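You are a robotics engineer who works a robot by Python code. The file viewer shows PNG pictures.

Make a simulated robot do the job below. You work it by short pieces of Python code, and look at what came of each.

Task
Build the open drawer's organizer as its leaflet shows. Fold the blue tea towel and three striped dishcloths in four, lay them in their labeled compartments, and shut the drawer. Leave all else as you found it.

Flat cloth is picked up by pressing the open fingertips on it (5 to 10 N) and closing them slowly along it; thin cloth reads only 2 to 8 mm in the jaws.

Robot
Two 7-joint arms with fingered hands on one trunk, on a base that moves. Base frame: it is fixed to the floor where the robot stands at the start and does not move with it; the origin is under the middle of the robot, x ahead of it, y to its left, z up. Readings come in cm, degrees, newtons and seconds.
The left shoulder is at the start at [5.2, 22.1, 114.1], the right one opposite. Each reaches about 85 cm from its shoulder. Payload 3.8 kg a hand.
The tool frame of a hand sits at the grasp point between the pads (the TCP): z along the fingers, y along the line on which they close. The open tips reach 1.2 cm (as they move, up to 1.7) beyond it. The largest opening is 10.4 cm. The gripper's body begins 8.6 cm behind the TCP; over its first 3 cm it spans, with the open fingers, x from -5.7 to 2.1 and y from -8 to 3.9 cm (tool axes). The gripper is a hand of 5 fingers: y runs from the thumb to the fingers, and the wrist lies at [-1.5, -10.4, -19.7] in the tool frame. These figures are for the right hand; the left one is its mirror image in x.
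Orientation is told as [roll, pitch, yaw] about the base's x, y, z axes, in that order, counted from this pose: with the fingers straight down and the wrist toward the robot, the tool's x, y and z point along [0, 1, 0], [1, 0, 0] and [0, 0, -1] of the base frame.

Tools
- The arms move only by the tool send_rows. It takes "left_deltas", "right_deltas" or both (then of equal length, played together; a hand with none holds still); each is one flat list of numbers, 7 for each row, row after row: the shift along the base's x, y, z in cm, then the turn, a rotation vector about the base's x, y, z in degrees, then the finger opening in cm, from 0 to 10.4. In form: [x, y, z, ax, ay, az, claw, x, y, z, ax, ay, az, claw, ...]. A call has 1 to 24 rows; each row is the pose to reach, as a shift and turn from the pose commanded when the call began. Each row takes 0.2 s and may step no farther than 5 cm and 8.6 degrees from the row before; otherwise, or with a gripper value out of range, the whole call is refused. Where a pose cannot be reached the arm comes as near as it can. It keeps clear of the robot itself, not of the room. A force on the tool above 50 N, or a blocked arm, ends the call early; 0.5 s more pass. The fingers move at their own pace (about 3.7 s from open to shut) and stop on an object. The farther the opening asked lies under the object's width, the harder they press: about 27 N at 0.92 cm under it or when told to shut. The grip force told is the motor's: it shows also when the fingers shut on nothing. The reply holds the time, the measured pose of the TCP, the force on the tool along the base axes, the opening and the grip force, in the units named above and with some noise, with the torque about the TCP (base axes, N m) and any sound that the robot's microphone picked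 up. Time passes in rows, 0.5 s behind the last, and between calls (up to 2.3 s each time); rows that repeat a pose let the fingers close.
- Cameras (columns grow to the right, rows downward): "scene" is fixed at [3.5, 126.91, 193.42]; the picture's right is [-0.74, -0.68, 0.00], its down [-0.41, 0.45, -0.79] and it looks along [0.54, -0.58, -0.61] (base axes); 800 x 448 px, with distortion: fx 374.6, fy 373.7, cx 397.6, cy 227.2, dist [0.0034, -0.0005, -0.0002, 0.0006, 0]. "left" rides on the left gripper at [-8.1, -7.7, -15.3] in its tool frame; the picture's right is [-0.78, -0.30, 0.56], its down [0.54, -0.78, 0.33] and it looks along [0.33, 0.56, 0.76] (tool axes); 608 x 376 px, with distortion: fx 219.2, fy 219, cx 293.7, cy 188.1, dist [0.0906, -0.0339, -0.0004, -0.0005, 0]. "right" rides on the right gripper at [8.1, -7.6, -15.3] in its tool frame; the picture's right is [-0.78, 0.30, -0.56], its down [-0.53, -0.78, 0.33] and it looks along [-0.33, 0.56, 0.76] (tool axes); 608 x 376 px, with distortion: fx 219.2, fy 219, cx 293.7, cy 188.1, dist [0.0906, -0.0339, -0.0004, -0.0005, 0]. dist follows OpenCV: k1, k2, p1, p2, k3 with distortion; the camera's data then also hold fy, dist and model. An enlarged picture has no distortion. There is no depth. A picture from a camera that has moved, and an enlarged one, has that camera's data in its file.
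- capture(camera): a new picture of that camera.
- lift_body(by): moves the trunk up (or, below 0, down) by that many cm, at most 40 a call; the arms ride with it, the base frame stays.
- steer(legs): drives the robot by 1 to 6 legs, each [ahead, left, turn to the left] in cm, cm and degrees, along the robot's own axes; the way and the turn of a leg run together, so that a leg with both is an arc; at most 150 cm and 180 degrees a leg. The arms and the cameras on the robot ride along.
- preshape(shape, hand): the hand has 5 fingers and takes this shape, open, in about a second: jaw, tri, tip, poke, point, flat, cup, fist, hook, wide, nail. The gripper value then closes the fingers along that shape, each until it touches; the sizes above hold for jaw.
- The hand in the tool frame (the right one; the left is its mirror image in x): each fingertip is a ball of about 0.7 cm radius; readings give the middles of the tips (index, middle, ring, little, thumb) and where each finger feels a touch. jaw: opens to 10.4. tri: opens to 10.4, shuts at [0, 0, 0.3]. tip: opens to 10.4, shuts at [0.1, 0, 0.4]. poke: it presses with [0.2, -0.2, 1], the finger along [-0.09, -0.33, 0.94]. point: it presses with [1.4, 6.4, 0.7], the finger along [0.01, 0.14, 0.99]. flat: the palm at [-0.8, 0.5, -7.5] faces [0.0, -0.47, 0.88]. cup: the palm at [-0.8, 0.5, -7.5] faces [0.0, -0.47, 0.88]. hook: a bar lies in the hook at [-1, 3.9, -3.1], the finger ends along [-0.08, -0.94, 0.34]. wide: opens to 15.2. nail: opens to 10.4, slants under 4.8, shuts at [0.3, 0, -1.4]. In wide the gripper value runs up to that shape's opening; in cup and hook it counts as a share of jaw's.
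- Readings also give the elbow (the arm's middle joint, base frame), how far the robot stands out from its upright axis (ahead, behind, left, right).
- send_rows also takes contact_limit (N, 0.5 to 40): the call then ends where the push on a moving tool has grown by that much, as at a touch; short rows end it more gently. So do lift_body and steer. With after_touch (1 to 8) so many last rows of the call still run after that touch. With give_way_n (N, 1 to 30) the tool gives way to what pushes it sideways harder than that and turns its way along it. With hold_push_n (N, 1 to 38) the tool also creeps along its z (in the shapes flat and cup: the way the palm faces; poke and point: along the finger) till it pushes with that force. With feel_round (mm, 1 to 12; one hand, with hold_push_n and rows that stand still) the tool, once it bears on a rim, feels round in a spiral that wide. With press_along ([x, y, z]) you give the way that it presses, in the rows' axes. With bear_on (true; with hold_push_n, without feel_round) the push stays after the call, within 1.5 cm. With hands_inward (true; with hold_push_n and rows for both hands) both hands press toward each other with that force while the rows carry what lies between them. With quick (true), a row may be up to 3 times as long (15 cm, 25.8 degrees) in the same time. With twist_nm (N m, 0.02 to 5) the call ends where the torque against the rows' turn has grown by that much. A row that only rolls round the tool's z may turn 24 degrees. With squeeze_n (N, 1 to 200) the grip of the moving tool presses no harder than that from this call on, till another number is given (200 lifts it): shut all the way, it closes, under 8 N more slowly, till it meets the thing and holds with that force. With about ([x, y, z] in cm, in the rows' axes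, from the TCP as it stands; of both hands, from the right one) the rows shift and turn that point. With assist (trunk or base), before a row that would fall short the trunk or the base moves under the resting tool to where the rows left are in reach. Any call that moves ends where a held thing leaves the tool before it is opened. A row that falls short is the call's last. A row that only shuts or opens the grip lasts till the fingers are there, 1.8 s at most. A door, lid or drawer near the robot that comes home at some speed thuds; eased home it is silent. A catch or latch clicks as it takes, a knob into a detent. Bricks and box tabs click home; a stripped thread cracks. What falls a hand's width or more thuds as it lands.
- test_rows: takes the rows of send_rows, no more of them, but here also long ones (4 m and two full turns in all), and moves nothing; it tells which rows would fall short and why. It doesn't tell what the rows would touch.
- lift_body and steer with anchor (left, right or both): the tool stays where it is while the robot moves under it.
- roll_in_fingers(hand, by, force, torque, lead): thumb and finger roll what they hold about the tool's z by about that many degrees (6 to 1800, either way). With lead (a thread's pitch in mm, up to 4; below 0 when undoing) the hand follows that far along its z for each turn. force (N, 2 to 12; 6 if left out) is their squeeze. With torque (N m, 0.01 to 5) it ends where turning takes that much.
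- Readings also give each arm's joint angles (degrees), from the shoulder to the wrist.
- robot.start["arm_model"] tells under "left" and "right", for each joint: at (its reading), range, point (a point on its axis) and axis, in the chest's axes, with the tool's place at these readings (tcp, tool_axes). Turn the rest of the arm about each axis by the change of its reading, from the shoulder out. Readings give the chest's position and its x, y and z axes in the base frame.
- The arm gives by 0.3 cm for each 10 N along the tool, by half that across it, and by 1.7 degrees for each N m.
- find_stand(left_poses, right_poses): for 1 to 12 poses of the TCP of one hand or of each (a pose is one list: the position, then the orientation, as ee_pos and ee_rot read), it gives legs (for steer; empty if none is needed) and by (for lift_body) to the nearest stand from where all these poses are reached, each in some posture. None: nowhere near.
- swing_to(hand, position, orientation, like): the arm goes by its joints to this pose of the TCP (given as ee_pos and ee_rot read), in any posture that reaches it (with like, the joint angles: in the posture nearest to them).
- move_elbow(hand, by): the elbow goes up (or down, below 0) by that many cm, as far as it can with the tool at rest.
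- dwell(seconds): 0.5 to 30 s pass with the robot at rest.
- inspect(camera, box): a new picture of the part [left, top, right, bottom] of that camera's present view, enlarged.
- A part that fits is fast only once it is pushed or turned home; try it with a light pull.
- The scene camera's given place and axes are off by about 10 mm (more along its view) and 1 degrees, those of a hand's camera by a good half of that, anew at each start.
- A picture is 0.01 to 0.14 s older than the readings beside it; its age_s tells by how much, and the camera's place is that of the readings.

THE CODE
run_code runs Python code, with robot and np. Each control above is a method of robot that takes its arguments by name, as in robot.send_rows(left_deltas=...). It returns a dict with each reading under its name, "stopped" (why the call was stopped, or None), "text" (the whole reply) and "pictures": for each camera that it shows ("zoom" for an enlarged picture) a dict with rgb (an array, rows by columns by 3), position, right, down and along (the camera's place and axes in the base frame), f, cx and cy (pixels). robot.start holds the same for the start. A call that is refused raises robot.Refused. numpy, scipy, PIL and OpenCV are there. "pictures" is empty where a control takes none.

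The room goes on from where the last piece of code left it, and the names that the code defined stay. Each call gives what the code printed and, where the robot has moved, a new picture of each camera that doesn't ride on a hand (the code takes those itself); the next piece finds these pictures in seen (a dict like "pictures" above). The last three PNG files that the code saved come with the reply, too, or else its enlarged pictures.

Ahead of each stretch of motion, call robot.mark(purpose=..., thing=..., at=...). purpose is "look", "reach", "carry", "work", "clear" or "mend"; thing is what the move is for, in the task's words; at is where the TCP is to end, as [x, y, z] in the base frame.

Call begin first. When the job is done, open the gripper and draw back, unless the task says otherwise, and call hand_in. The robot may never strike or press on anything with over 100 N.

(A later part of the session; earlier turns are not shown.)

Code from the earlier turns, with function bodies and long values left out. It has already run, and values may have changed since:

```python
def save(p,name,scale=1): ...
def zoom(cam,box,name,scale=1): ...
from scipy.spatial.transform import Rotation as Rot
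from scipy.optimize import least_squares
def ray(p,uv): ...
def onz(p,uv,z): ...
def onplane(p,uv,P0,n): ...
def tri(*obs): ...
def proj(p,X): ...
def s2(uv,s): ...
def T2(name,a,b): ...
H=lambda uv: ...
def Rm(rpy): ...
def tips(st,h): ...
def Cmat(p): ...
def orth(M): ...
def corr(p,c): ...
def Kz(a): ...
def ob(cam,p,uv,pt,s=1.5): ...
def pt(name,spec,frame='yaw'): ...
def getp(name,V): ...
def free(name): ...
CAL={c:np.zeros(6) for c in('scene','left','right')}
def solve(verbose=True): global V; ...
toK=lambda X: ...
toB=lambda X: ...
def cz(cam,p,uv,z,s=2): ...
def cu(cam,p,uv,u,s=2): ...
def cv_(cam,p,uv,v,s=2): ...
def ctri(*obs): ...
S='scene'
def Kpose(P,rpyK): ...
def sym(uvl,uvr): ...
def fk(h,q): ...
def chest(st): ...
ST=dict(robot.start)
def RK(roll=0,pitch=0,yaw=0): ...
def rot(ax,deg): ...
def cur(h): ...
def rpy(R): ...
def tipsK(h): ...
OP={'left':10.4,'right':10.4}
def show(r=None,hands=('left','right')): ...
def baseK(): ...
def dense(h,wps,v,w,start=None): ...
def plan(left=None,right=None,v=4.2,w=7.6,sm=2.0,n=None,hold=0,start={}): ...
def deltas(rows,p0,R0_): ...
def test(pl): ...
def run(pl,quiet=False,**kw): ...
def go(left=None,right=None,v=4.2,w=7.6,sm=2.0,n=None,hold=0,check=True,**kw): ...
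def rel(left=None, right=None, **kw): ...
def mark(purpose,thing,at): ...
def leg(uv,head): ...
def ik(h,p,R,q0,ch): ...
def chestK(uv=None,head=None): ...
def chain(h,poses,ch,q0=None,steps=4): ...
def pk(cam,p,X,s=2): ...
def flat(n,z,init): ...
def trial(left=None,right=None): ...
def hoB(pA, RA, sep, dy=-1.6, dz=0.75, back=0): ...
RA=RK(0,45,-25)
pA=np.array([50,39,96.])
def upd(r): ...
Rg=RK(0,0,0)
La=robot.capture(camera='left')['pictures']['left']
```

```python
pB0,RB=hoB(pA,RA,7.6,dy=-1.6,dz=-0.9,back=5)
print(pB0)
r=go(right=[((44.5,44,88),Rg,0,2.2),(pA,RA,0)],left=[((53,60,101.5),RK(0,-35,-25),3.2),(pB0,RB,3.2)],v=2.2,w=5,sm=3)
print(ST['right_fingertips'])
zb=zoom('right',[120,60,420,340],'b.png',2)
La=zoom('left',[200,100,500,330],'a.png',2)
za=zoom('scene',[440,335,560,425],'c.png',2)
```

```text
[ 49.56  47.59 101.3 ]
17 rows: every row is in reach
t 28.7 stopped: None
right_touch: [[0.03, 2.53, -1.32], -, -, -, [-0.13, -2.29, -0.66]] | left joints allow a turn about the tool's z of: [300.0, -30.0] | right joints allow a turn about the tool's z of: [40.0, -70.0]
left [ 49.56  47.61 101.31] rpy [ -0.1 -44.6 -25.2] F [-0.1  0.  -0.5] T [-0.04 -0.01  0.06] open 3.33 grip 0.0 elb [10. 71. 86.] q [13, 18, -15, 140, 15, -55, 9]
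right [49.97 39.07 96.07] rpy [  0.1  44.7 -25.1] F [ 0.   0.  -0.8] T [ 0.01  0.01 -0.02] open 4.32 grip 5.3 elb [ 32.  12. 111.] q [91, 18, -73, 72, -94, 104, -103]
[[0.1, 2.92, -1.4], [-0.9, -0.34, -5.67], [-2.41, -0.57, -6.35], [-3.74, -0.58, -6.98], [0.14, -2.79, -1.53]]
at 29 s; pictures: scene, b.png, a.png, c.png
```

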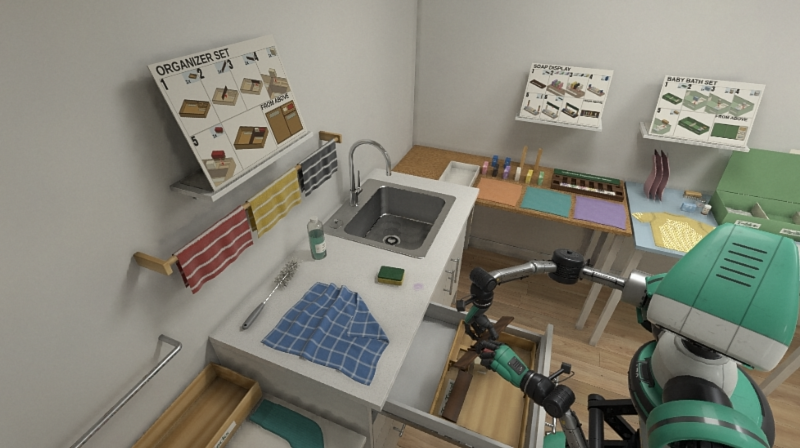

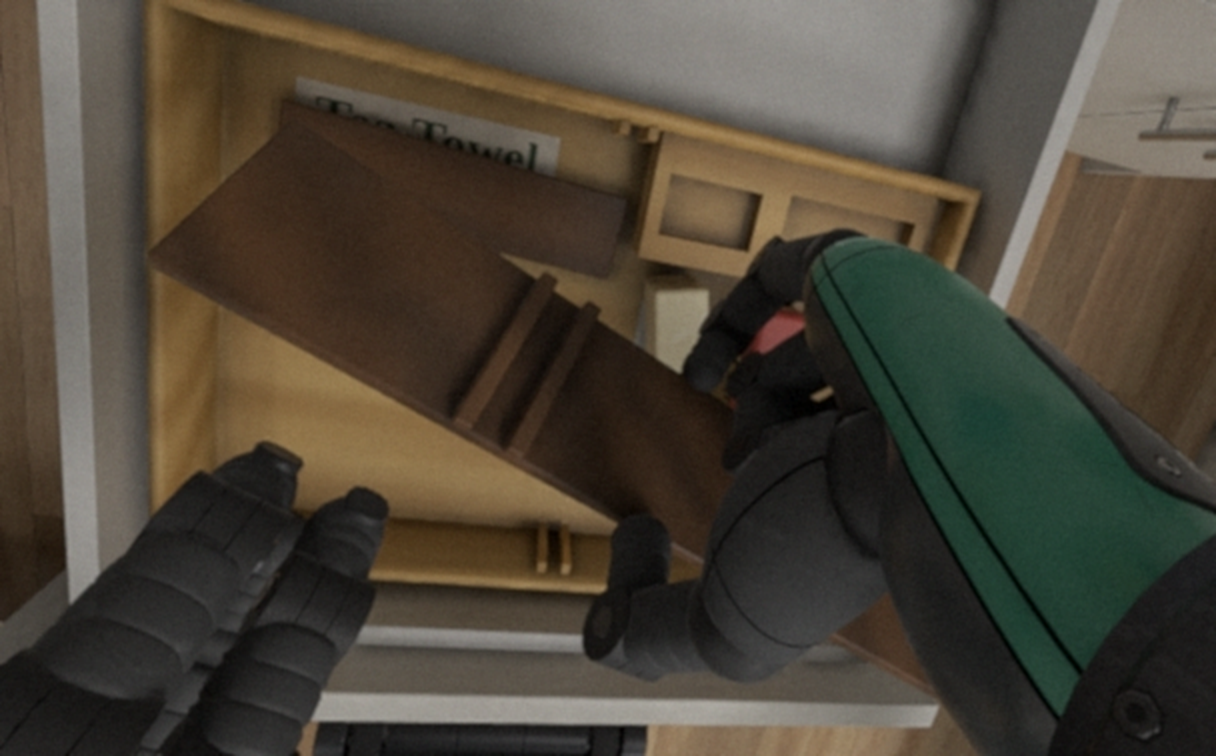

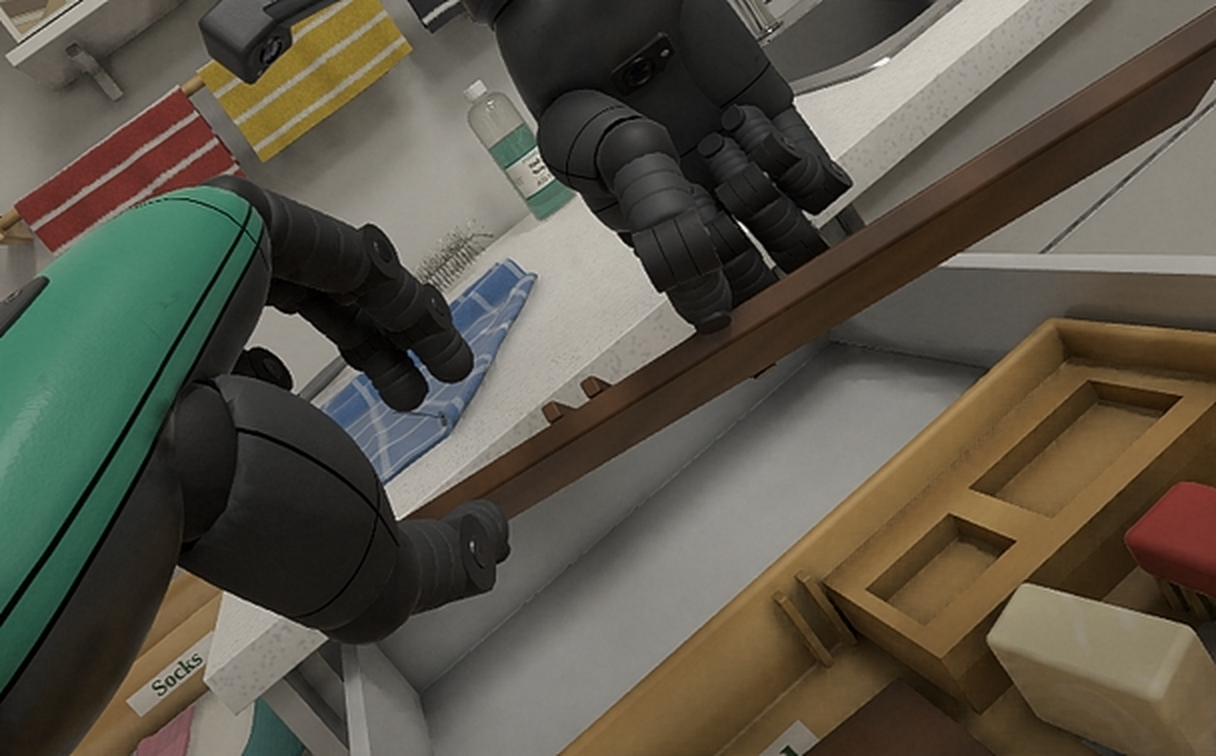

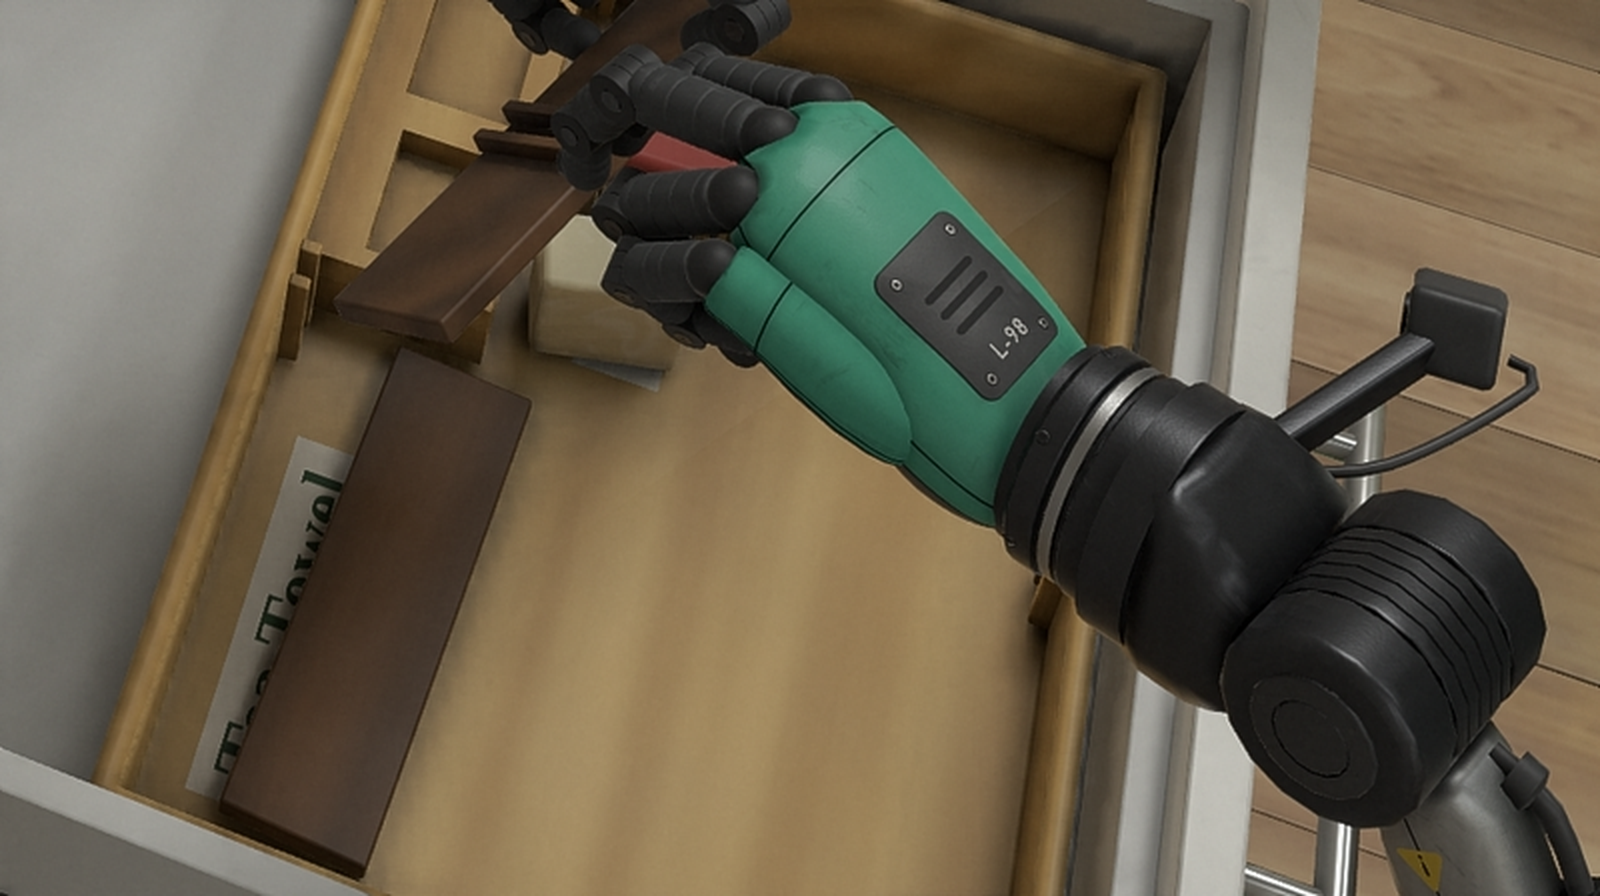

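```python
def fitbody(obs,p0,R0_,lines=(),prior=(2,10),dims=None,verbose=True):
    # obs: (cam,pic,uv,body point or fn(dims)); lines: (cam,pic,uv,pointA,pointB)
    dn=list(dims or {})
    pcs={id(o_[1]):corr(o_[1],CAL[o_[0]]) for o_ in list(obs)+list(lines)}
    def un(x): return np.array(p0)+x[:3],Rot.from_rotvec(np.radians(x[3:6])).as_matrix()@R0_,{k:dims[k][0]+x[6+i] for i,k in enumerate(dn)}
    def f(x):
        p,R,D=un(x); r=[]
        W=lambda b:toB(p+R@np.array(b(D) if callable(b) else b,float))
        for cam,pic,uv,b in obs:
            q=pcs[id(pic)];X=W(b); k=np.linalg.norm(X-q['position'])/q['f']/0.05
            r+=list((proj(q,X)[0]-H(uv))*k)
        for cam,pic,uv,a,b in lines:
            q=pcs[id(pic)]; o_,v=ray(q,H(uv)); A,B=W(a),W(b); n=np.cross(v,B-A); r.append((A-o_)@n/np.linalg.norm(n)/0.05)
        return np.concatenate([r,x[:3]/prior[0],x[3:6]/prior[1],[x[6+i]/dims[k][1] for i,k in enumerate(dn)]])
    s=least_squares(f,np.zeros(6+len(dn)),loss='soft_l1'); p,R,D=un(s.x)
    if verbose: print('res cm',(s.fun[:2*len(obs)+len(lines)]*0.05).round(2),{k:round(v,2) for k,v in D.items()})
    return p,R
# board axes: x along the length (rib end +), y toward the future bottom edge, z = away from the ribs (as the giving tool)
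W_=4.65
C=lambda sx,sy,sz:(lambda D:(sx*D['L']/2,sy*W_/2,sz*D['T']/2))
RB_=lambda i,sy:(lambda D:(D['L']/2-(7.35,8.78)[i]+D['r'],sy*W_/2,-D['T']/2-0.55))
dims={'L':(25.6,.3),'T':(.65,.1),'r':(0,.3)}
pa,Ra=cur('right')
obs=[('right',zb,(151,254),C(1,-1,-1)),('right',zb,(297,120),C(1,1,-1)),('right',zb,(465,421),RB_(0,-1)),('right',zb,(549,279),RB_(0,1)),('right',zb,(517,451),RB_(1,-1)),('right',zb,(593,307),RB_(1,1)),
 (S,za,(335,300),C(1,1,-1)),(S,za,(443,322),C(1,-1,-1)),(S,za,(448,343),C(1,-1,1)),(S,za,(342,320),C(1,1,1)),(S,za,(481,134),RB_(0,1)),(S,za,(510,106),RB_(1,1)),
 ('left',La,(549,407),RB_(0,-1)),('left',La,(590,383),RB_(1,-1)),('left',La,(1188,115),C(-1,1,1))]
ln=[('left',La,(1215,8),C(1,-1,-1),C(-1,-1,-1)),('left',La,(420,510),C(1,-1,-1),C(-1,-1,-1)),('left',La,(560,490),C(1,1,1),C(-1,1,1)),('right',zb,(930,692),C(1,-1,1),C(-1,-1,1))]
pb,Rb=fitbody(obs,pa+Ra@[0,0,-.9],Ra,ln,dims=dims)
print('in A:',Ra.T@(pb-pa),np.degrees(Rot.from_matrix(Ra.T@Rb).as_rotvec()))
print('left tips in right cam',pk('right',zb,tipsK('left')[[0,1]]),'right thumb in left cam',pk('left',La,tipsK('right')[[4]]))
```

```text
res cm [-0.66 -0.35 -0.39 -0.38 -0.12 -0.08  0.03 -0.24 -0.04 -0.05  0.05 -0.18  0.25  0.03  0.05 -0.23  0.13 -0.45  0.27 -0.19  0.06 -0.01  0.04 -0.04  0.15  0.05
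  0.07  0.02  0.    0.   -0.04  0.13  0.15  0.03] {'L': np.float64(25.54), 'T': np.float64(0.46), 'r': np.float64(0.13)}
in A: [ 0.16 -0.01 -1.54] [-1.8  -3.05  0.53]
left tips in right cam [[324.98 563.47]
 [215.33 509.36]] right thumb in left cam [[724.53 319.19]]
at 29 s; pictures: none, as the robot has not moved
```

```python
def fit2(obs,p0,R0_,lines=(),dims=None,prior=(2,10),hs=(0.35,0.4),verbose=True):
    # obs: (cam,pic,uv,frame,point,[sigma cm]); frame in body/left/right/world ; returns body pose and true hand poses, in the scene's kitchen frame
    dims=dims or {}; dn=list(dims); hp={h:cur(h) for h in('left','right')}
    pcs={id(o_[1]):corr(o_[1],CAL[o_[0]]) for o_ in list(obs)+list(lines)}
    def un(x):
        F={'world':(np.zeros(3),np.eye(3)),'body':(np.array(p0)+x[:3],Rot.from_rotvec(np.radians(x[3:6])).as_matrix()@R0_)}
        for i,h in enumerate(('left','right')):
            y=x[6+6*i:12+6*i]; F[h]=(hp[h][0]+y[:3],Rot.from_rotvec(np.radians(y[3:])).as_matrix()@hp[h][1])
        return F,{k:dims[k][0]+x[18+i] for i,k in enumerate(dn)}
    def f(x):
        F,D=un(x); r=[]
        def W(cam,fr,b):
            X=F[fr][0]+F[fr][1]@np.array(b(D) if callable(b) else b,float)
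            if cam!='scene': X=hp[cam][0]+hp[cam][1]@(F[cam][1].T@(X-F[cam][0]))
            return toB(X)
        for o_ in obs:
            cam,pic,uv,fr,b=o_[:5]; sg=o_[5] if len(o_)>5 else 0.05
            q=pcs[id(pic)];X=W(cam,fr,b); k=np.linalg.norm(X-q['position'])/q['f']/sg
            r+=list((proj(q,X)[0]-H(uv))*k)
        for cam,pic,uv,fr,a,b in lines:
            q=pcs[id(pic)]; o_,v=ray(q,H(uv)); A,B=W(cam,fr,a),W(cam,fr,b); n=np.cross(v,B-A); r.append((A-o_)@n/np.linalg.norm(n)/0.05)
        return np.concatenate([r,x[:3]/prior[0],x[3:6]/prior[1],x[6:18]/np.array(([hs[0]]*3+[hs[1]]*3)*2),[x[18+i]/dims[k][1] for i,k in enumerate(dn)]])
    s=least_squares(f,np.zeros(18+len(dn)),loss='soft_l1'); F,D=un(s.x)
    if verbose:
        print('res/sig',(s.fun[:2*len(obs)+len(lines)]).round(1).tolist(),{k:round(float(v),2) for k,v in D.items()})
        print('left off',s.x[6:12],'right off',s.x[12:18])
    return F,D
def inH(F,h,fr='body'): return F[h][1].T@(F[fr][0]-F[h][0]),F[h][1].T@F[fr][1]
rv=lambda R:np.degrees(Rot.from_matrix(R).as_rotvec())
ob2=[(c,p,uv,'body',b) for c,p,uv,b in obs]; ln2=[(c,p,uv,'body',a,b) for c,p,uv,a,b in ln]
tl_=ST['left_fingertips'];tr_=ST['right_fingertips']
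ob2+=[('right',zb,(352,523),'left',tl_[0],.1),('right',zb,(262,486),'left',tl_[1],.1),('left',La,(708,305),'right',tr_[4],.1),(S,za,(583,168),'left',tl_[1],.1),(S,za,(578,37),'right',tr_[0],.1)]
ob2+=[('left',La,(1053,319),'world',(61.41,20.6,82.12),.1),('left',La,(1090,379),'world',(59.12,22.61,80.25)),('left',La,(1184,396),'world',(55.31,22.61,80.25)),('left',La,(971,488),'world',(59.12,30.4,80.25)),('left',La,(949,513),'world',(58.85,31.98,80.25)),('left',La,(1018,539),'world',(55.63,31.98,80.25)),('left',La,(865,589),'world',(58.85,37.17,80.25)),
 ('right',zb,(671,172),'world',(58.85,37.17,80.25)),('right',zb,(658,234),'world',(55.63,37.17,80.25)),('right',zb,(748,251),'world',(55.63,31.98,80.25)),('right',zb,(763,193),'world',(58.85,31.98,80.25)),('right',zb,(298,76),'world',(59.29,55.99,77.23)),('right',zb,(541,567),'world',(35.25,40.14,81.44)),('right',zb,(566,568),'world',(35.22,38.73,81.44))]
F,D=fit2(ob2,pb,Rb,ln2,dims=dims)
for h in('right','left'):
    p,R=inH(F,h); print(h,p,rv(R))
```

```text
res/sig [0.2, -0.2, -0.9, 0.1, -0.2, 0.1, 1.7, -0.6, -0.3, -0.4, 1.1, -0.3, 0.4, 0.8, -1.7, 0.8, 1.4, -0.5, 2.1, -0.3, -0.2, 0.1, -0.4, -0.1, 0.5, 0.1, -0.6, -0.6, 0.1, 0.1, 0.5, 2.5, -1.1, -0.3, -3.5, -3.5, 0.2, -0.9, 2.2, 0.7, -1.5, -1.7, -1.6, 0.6, 1.8, 0.0, -1.9, -0.2, 0.7, -0.5, 0.4, 2.1, 0.6, -0.1, 0.3, 0.3, 0.3, -0.6, 0.5, 0.9, 0.4, 0.4, -3.4, 1.0, 0.4, -1.3, -1.3, -0.0, 0.4, 0.2, -0.6, 0.6] {'L': 25.4, 'T': 0.64, 'r': 0.02}
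left off [ 0.23 -0.15 -0.61  0.18  0.42 -0.02] right off [ 0.35  0.05  0.42  0.25 -0.25 -0.68]
right [ 0.08  0.34 -0.68] [-4.85 -3.19  0.49]
left [-7.24  0.64  6.17] [83.87 -2.36 -1.42]
at 29 s; pictures: none, as the robot has not moved
```

```python
def target(h,pin,Rin,pdes,Rdes):
    p,R=cur(h); Rt=R@Rin@Rdes.T; return p+R@pin-Rt@np.array(pdes),Rt
pin,Rin=inH(F,'left'); Rdes=rot([1,0,0],90); pdes=np.array([-7.55,-0.05,1.68])
pt_,Rt=target('left',pin,Rin,pdes,Rdes); print(pt_,rpy(Rt))
mark('reach','long divider',pt_)
r=go(left=[(pt_-Rt@[0,0,2.5],Rt,2.9),(pt_,Rt,2.9)],v=1.2,sm=1.5)
zb=zoom('right',[120,60,420,340],'b.png',2)
La=zoom('left',[240,120,440,320],'a.png',2)
print(ST['left_fingertips'])
```

```text
[52.73 46.47 98.18] [ -3.6  -50.64 -21.29]
6 rows: every row is in reach
t 30.2 stopped: None
right_touch: [[0.09, 2.54, -1.3], -, -, -, [-0.08, -2.38, -0.76]] | left joints allow a turn about the tool's z of: [300.0, -20.0]
left [52.71 46.45 98.15] rpy [ -3.1 -50.9 -21.4] F [-0.3 -0.1 -0.2] T [-0.    0.02  0.08] open 2.82 grip 0.1 elb [ 8. 70. 86.] q [9, 15, -17, 131, 10, -38, 8]
[[-0.86, 2.17, 0.37], [0.93, 2.27, 0.37], [2.51, -0.71, -5.46], [3.66, -0.82, -6.24], [-0.04, -2.2, 0.27]]
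at 30 s; pictures: scene, b.png, a.png
```

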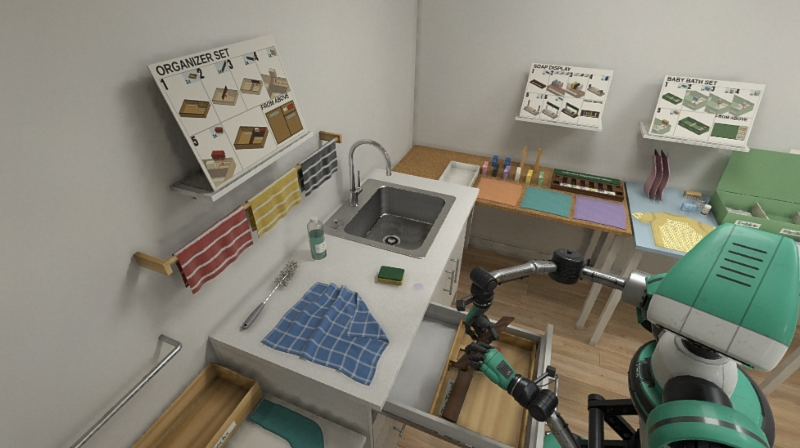

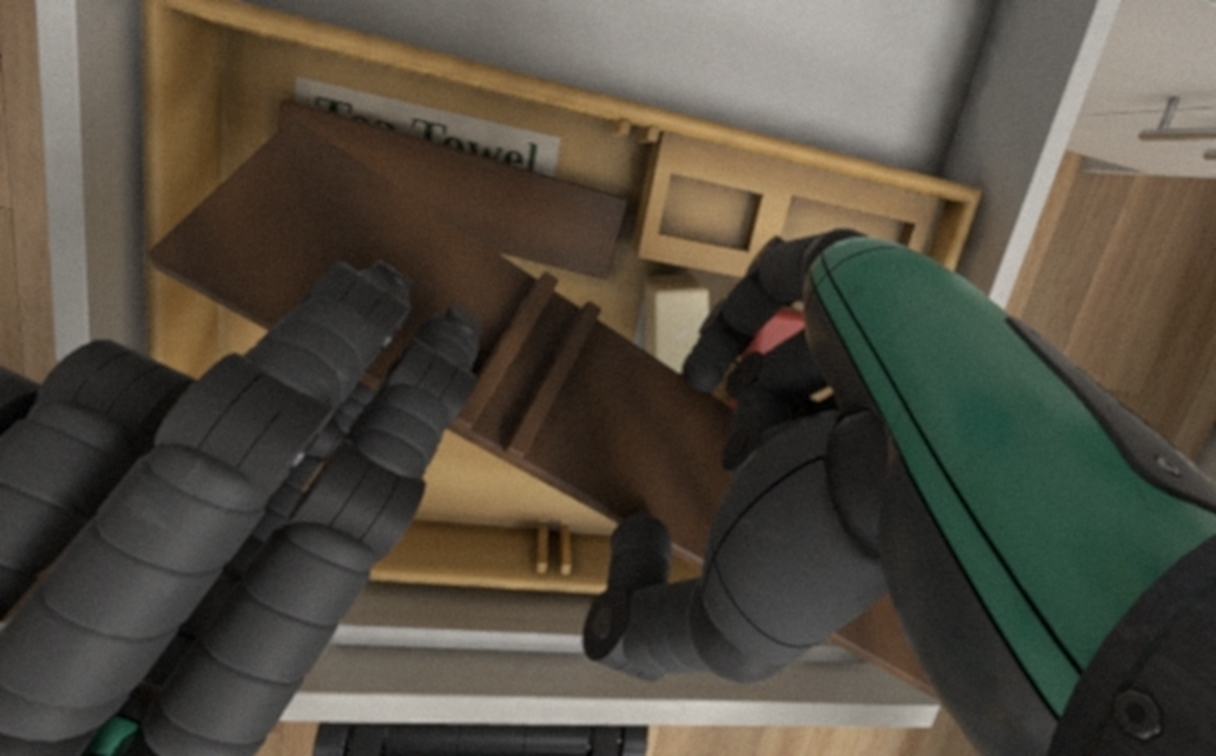

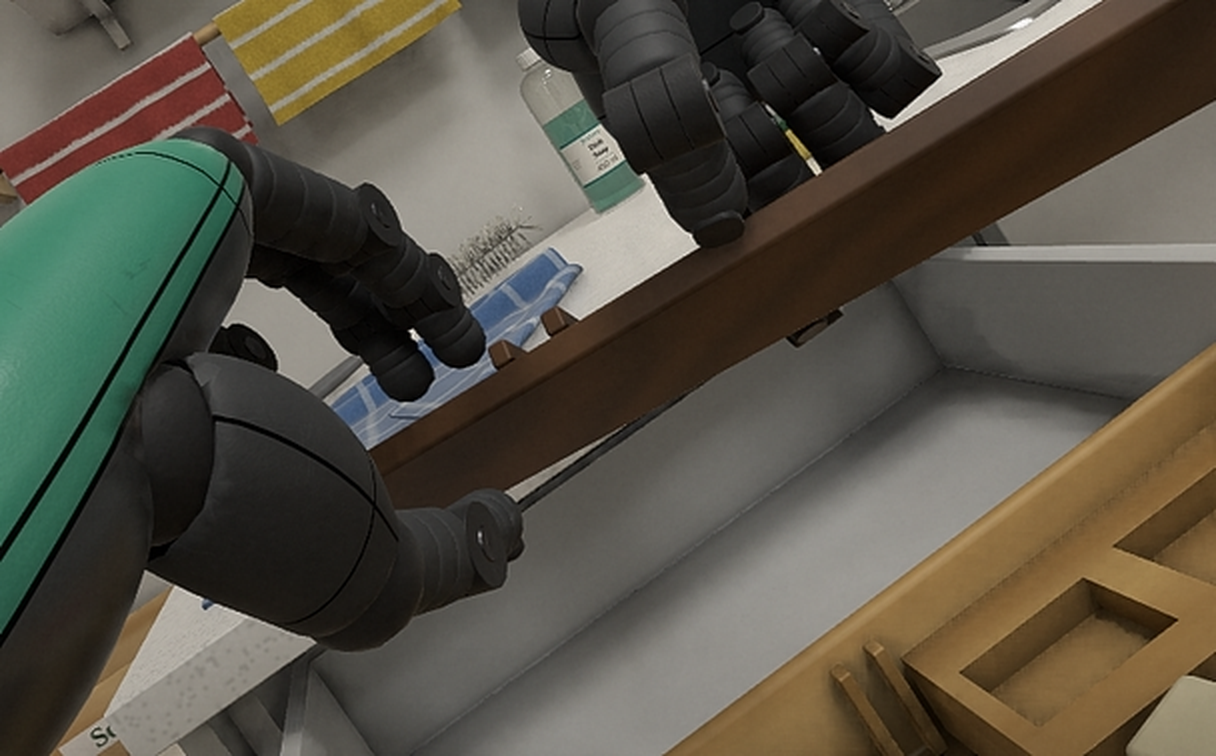

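```python
tl_=ST['left_fingertips'];tr_=ST['right_fingertips']
dims={'L':(25.45,.1),'T':(.62,.03),'r':(0,.05)}
ob2=[('right',zb,uv,'body',b) for uv,b in [((151,255),C(1,-1,-1)),((297,120),C(1,1,-1)),((465,421),RB_(0,-1)),((549,279),RB_(0,1)),((517,451),RB_(1,-1)),((593,307),RB_(1,1))]]
ob2+=[('left',La,(495,346),'body',RB_(0,-1)),('left',La,(548,313),'body',RB_(1,-1)),('left',La,(716,215),'right',tr_[4],.15),('right',zb,(447,345),'left',tl_[0],.15),('right',zb,(377,297),'left',tl_[1],.15)]
ln2=[('left',La,uv,'body',C(1,sy,sz),C(-1,sy,sz)) for uv,sy,sz in [((375,447),-1,-1),((1105,0),-1,-1),((385,478),-1,1),((1170,0),-1,1),((505,487),1,1),((1215,100),1,1)]]
F,D=fit2(ob2,*F['body'],ln2,dims=dims,hs=(0.6,0.6))
for h in('right','left'):
    p,R=inH(F,h); print(h,p,rv(R))
p,R=inH(F,'left'); print('board at the pinch',p+R@[7.55,-1.35,0])
```

```text
res/sig [-0.2, -0.6, -0.5, 0.5, -0.5, 0.4, 1.6, -0.5, -0.4, 0.1, 1.1, -0.0, 0.3, 0.4, 0.5, 0.2, -2.1, -3.1, 0.7, -0.1, -0.0, 0.2, -0.1, 0.1, -3.3, 0.3, 1.3, -0.5] {'L': 25.45, 'T': 0.63, 'r': 0.08}
left off [-0.1  -0.11 -0.53 -0.12  0.36  0.2 ] right off [ 0.12  0.11  0.49  0.17 -0.39 -0.21]
right [ 0.03  0.26 -0.77] [-4.25 -3.16  0.62]
left [-7.54  0.04  1.62] [90.87 -0.17  0.12]
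board at the pinch [0.02 0.05 0.3 ]
at 30 s; pictures: none, as the robot has not moved
```

```python
r=rel(left=[[0,0,0,0]]*2,squeeze_n=22); show(None,('right',))
print(ST['left_fingertips'])
```

```text
t 32.3 stopped: None
left_touch: [[-0.9, 0.4, 0.3], [1.15, 0.45, 0.39], -, -, [0.0, -0.44, 0.3]] | right_touch: [[0.11, 2.41, -1.32], -, -, -, [-0.27, -2.29, -0.8]] | left joints allow a turn about the tool's z of: [300.0, -20.0]
left [52.69 46.45 98.16] rpy [ -3.1 -50.9 -21.4] F [-0.8 -1.  -0.2] T [0.   0.01 0.05] open 0.18 grip 21.8 elb [ 8. 70. 86.] q [9, 15, -17, 131, 10, -38, 8]
right [49.98 39.08 96.05] rpy [ -0.   44.7 -25.2] F [ 1.   0.9 -0.6] T [-0.02  0.05 -0.03] open 4.29 grip 4.9 elb [ 32.  12. 111.] q [91, 18, -73, 72, -94, 104, -103]
[[-0.99, 0.82, 0.39], [1.13, 0.84, 0.49], [2.53, -0.71, -6.2], [3.57, -0.71, -6.77], [-0.05, -0.84, 0.3]]
at 32 s; pictures: scene
```

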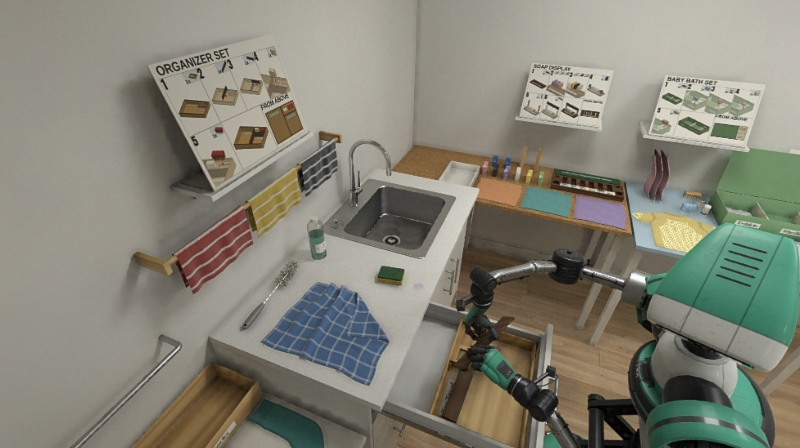

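```python
pa,Ra=cur('right'); pl_,Rl=cur('left')
mark('clear','long divider',pa-Ra[:,2]*5)
r=go(right=[(pa,Ra,6.0),(pa,Ra,6.0)],n=3,check=False,quiet=True)
pl=plan(right=[(pa-Ra[:,2]*4.5,Ra,6.0,1.5),((54,36,100),RK(0,25,-15),6.0,1.0),((54,38,97),RK(0,0,0),6.0,1.5)],
        left=[(pl_+[0,0.01,0],Rl,0,0.004),((56,56,99),RK(0,-35,-35),0),((55,69,99),RK(0,0,-90),0)],w=6.5)
if test(pl): r=run(pl)
zs1=zoom('scene',[420,310,600,448],'c.png',1.5)
La=robot.capture(camera='left')['pictures']['left']; save(La,'a.png',2)
```

```text
24 rows: every row is in reach
t 39.5 stopped: None
left_touch: [[-0.33, 0.43, 0.26], [1.12, 0.29, 0.23], -, -, [0.22, -0.51, 0.23]] | left joints allow a turn about the tool's z of: [40.0, -250.0] | right joints allow a turn about the tool's z of: [120.0, -50.0]
left [55.01 68.96 99.01] rpy [ -0.2   0.1 -89.9] F [-0.2 -0.  -0.6] T [ 0.01 -0.1   0.03] open 0.33 grip 22.4 elb [ 26.  81. 106.] q [70, 42, -29, 69, 91, -107, -67]
right [53.99 37.97 96.98] rpy [0.1 0.3 0.2] F [ 0.1  0.1 -0.2] T [-0.01  0.02 -0.01] open 5.97 grip 0.0 elb [ 31.   6. 113.] q [96, 30, -83, 103, -126, 84, -109]
at 40 s; pictures: scene, c.png, a.png
```

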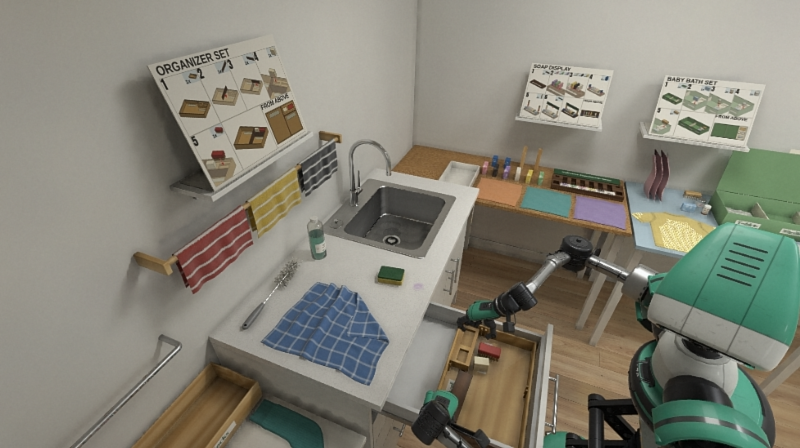

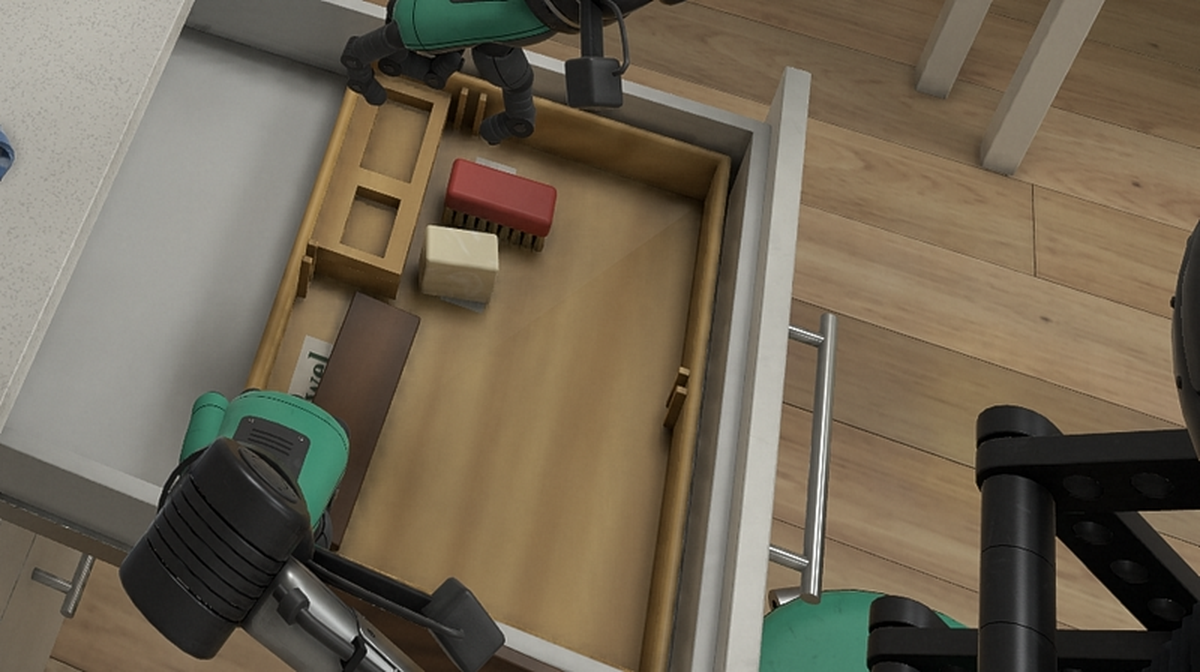

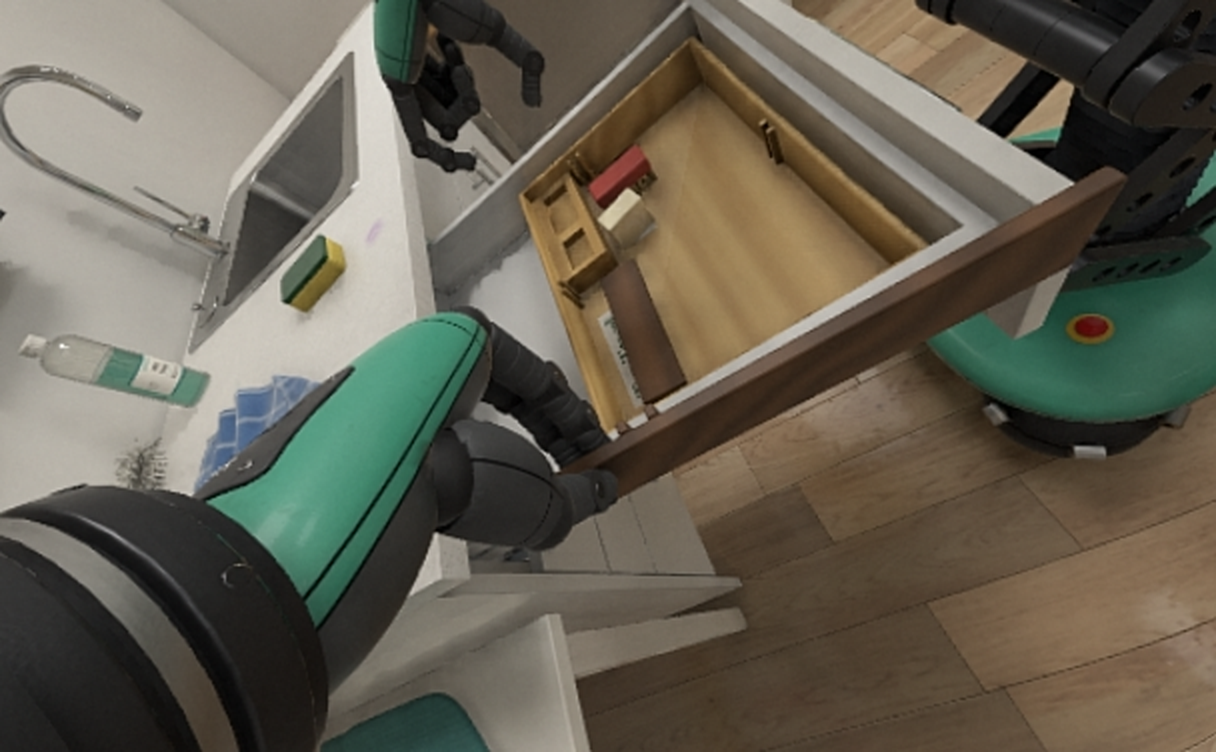

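```python
mark('reach','short divider',[55.1,47.7,79.2])
r=upd(robot.preshape(shape='tri',hand='right'))
OP['right']=1.8
r=go(right=[((55.1,46,89),RK(0,0,-3.9),1.8),((55.1,47.7,80.6),RK(0,0,-3.9),1.8)],n=13,quiet=True)
show(r,('right',))
r=rel(right=[[0,0,-x,1.8] for x in (0.5,0.9,1.2,1.5,1.8,2.0)],contact_limit=2.5)
print(ST['right_fingertips'])
zb=zoom('right',[130,110,450,376],'b.png',2)
```

```text
13 rows: every row is in reach
t 43.5 stopped: None
left_touch: [[-0.75, 0.29, 0.32], [1.03, 0.39, 0.25], -, -, [0.18, -0.4, 0.26]] | right joints allow a turn about the tool's z of: [60.0, -60.0]
right [55.06 47.7  80.54] rpy [-0.3 -0.1 -3.7] F [ 0.1  0.1 -0.1] T [0.   0.01 0.01] open 1.56 grip 0.2 elb [ 32.  17. 106.] q [84, 8, -95, 80, -141, 74, -95]
t 45.2 stopped: stopped in row 6 (right hand): the force on the tool changed by as much as was asked; the commanded pose now lies on the row's line, as far along as the tool got
left_touch: [[-0.66, 0.58, 0.44], [0.67, 0.23, 0.29], -, -, [0.01, -0.38, 0.3]] | right_touch: [-, -, -, -, [0.35, -1.95, 1.19]] | right joints allow a turn about the tool's z of: [60.0, -50.0] | stopped in row 6 (right hand): the force on the tool changed by as much as was asked; the commanded pose now lies on the row's line, as far along as the tool got
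right [55.11 47.72 79.18] rpy [-0.3  0.  -3.7] F [0.1 0.1 0.9] T [-0.02  0.02 -0.02] open 1.62 grip 0.1 elb [ 32.  17. 106.] q [83, 8, -96, 79, -142, 73, -95]
[[0.94, 1.56, 0.42], [-0.96, 1.6, 0.38], [-2.48, -0.71, -5.62], [-3.72, -0.83, -6.19], [0.04, -1.7, 0.33]]
at 45 s; pictures: scene, b.png
```

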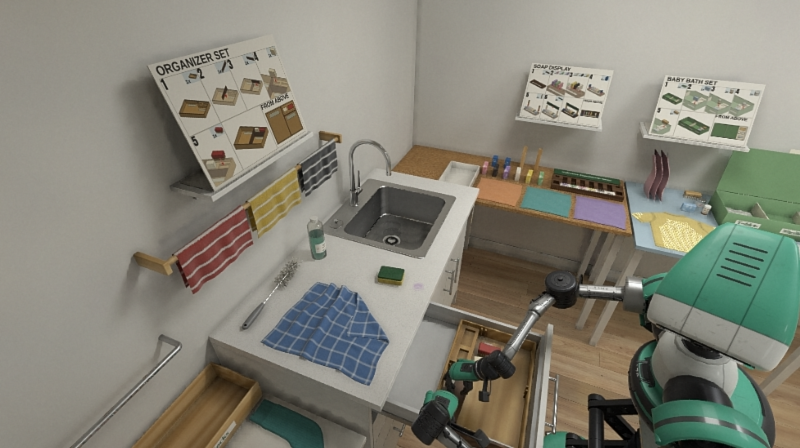

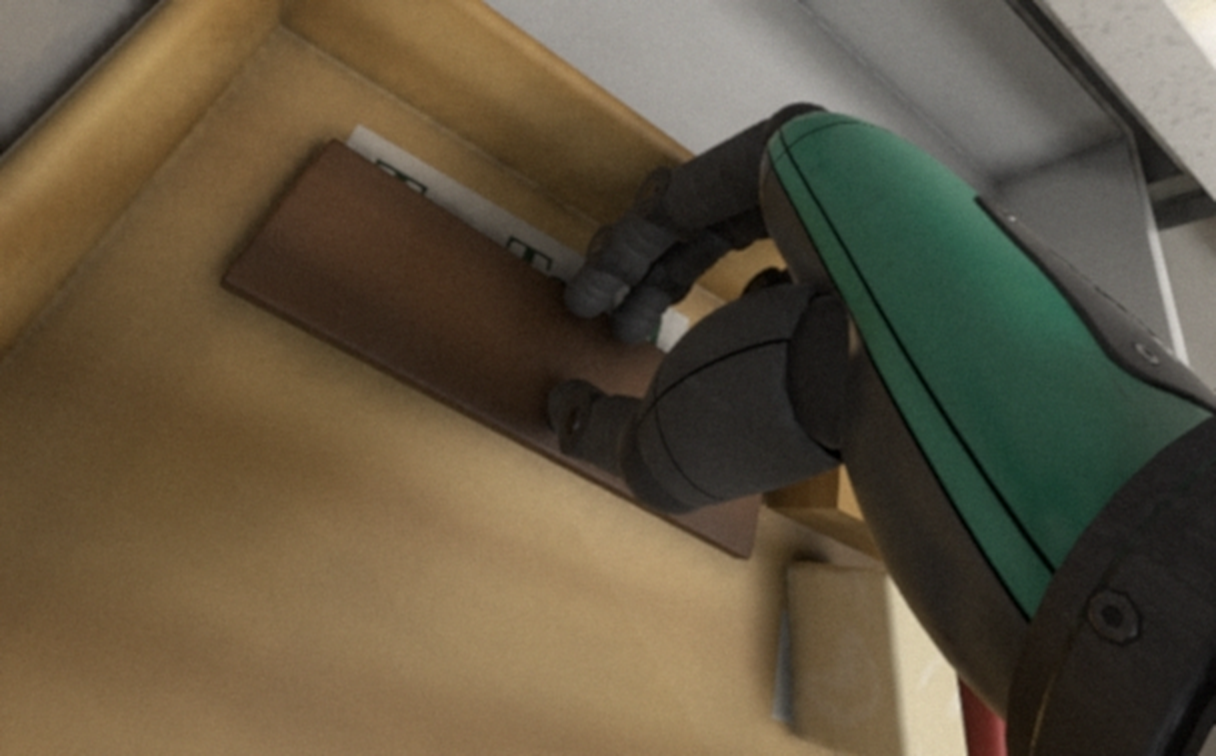

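```python
mark('work','short divider',[50,49.3,79.2])
rows=[[0,0,0,0,3,0,1.8],[0,0,0,0,4,0,1.8]]+[[-5*t,1.6*t,0,0,4,3.7*t,1.8] for t in (0.06,0.2,0.4,0.6,0.8,0.94,1)]
r=rel(right=rows,hold_push_n=4)
zb=zoom('right',[130,110,450,376],'b.png',2)
print([cz('right',zb,uv,78) for uv in [(333,138),(222,285),(748,555)]])
```

```text
t 47.5 stopped: None
left_touch: [[-0.62, 0.4, 0.37], [0.67, 0.43, 0.24], -, -, [0.0, -0.4, 0.31]] | right joints allow a turn about the tool's z of: [70.0, -60.0]
right [50.07 49.3  79.16] rpy [-0.5  3.9 -0.5] F [ 0.   0.  -0.2] T [-0.   -0.01  0.  ] open 1.74 grip 0.0 elb [ 32.  17. 106.] q [82, 8, -96, 86, -139, 77, -94]
[array([51.8 , 58.26, 78.  ]), array([47.19, 58.23, 78.  ]), array([47.28, 41.01, 78.  ])]
at 48 s; pictures: scene, b.png
```

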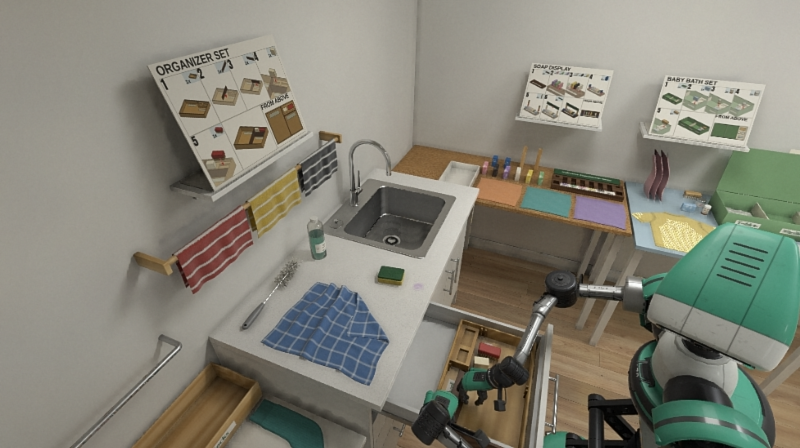

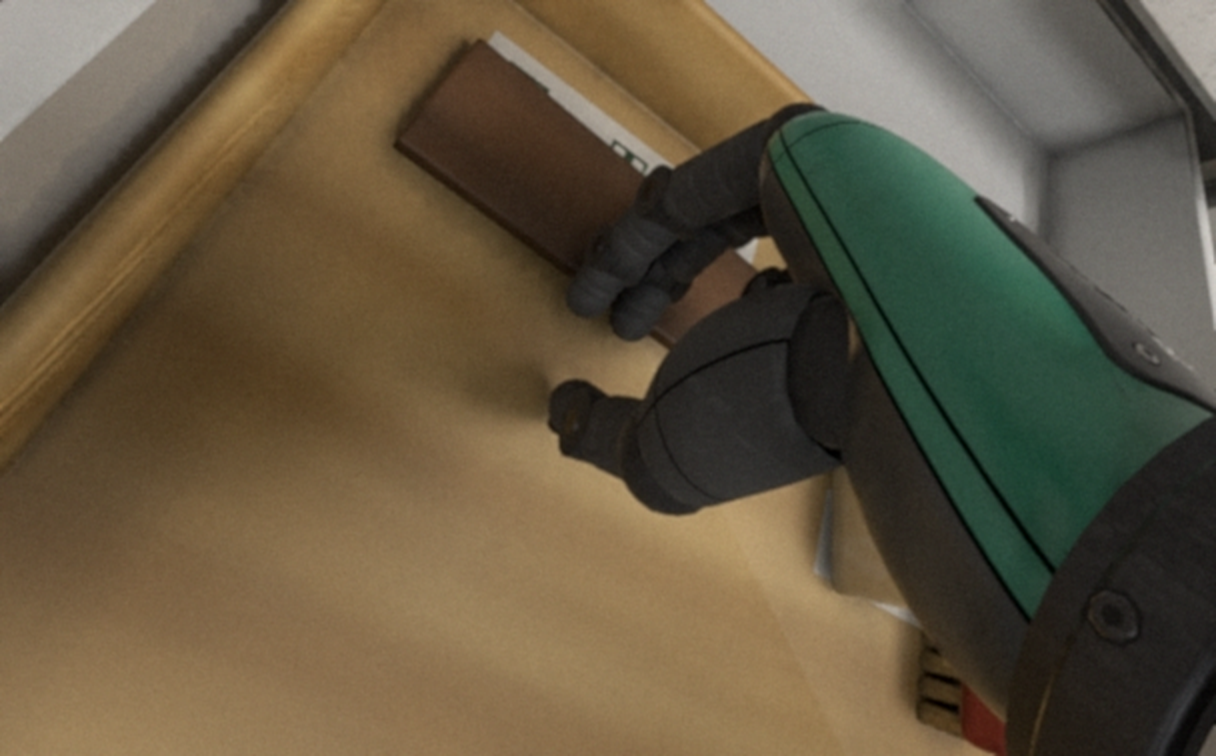

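```python
print([cz('right',zb,uv,78) for uv in [(481,39),(395,142),(575,272),(752,265)]])
mark('mend','short divider',[55.15,47.7,78.6])
Rg=RK(0,0,-3.9)
r=go(right=[((51,49,81.5),RK(0,2,-1),5.4),((55.15,47.7,81.3),Rg,5.4),((55.15,47.7,80.2),Rg,5.4)],n=9,quiet=True)
show(r,('right',))
zb=zoom('right',[130,110,450,376],'b.png',2)
print(tipsK('right'))
La=zoom('left',[250,70,400,230],'a.png',2)
```

```text
[array([57.47, 56.58, 78.  ]), array([52.71, 56.93, 78.  ]), array([52.39, 50.43, 78.  ]), array([56.72, 43.95, 78.  ])]
9 rows: every row is in reach
t 49.8 stopped: None
left_touch: [[-0.66, 0.42, 0.23], [1.08, 0.27, 0.35], -, -, [0.09, -0.4, 0.31]] | right_touch: [-, [-0.78, 5.53, -1.63], -, -, -] | right joints allow a turn about the tool's z of: [60.0, -50.0]
right [55.02 47.84 80.48] rpy [ 0.1 -0.3 -3.7] F [-5.1  0.3  3.2] T [-0.06 -0.31 -0.06] open 5.19 grip 0.1 elb [ 32.  17. 107.] q [84, 8, -96, 80, -141, 74, -94]
[[58.44 48.5  80.1 ]
 [58.08 46.75 80.14]
 [54.12 45.4  86.09]
 [53.92 44.17 86.66]
 [51.67 48.02 80.14]]
at 50 s; pictures: scene, b.png, a.png
```

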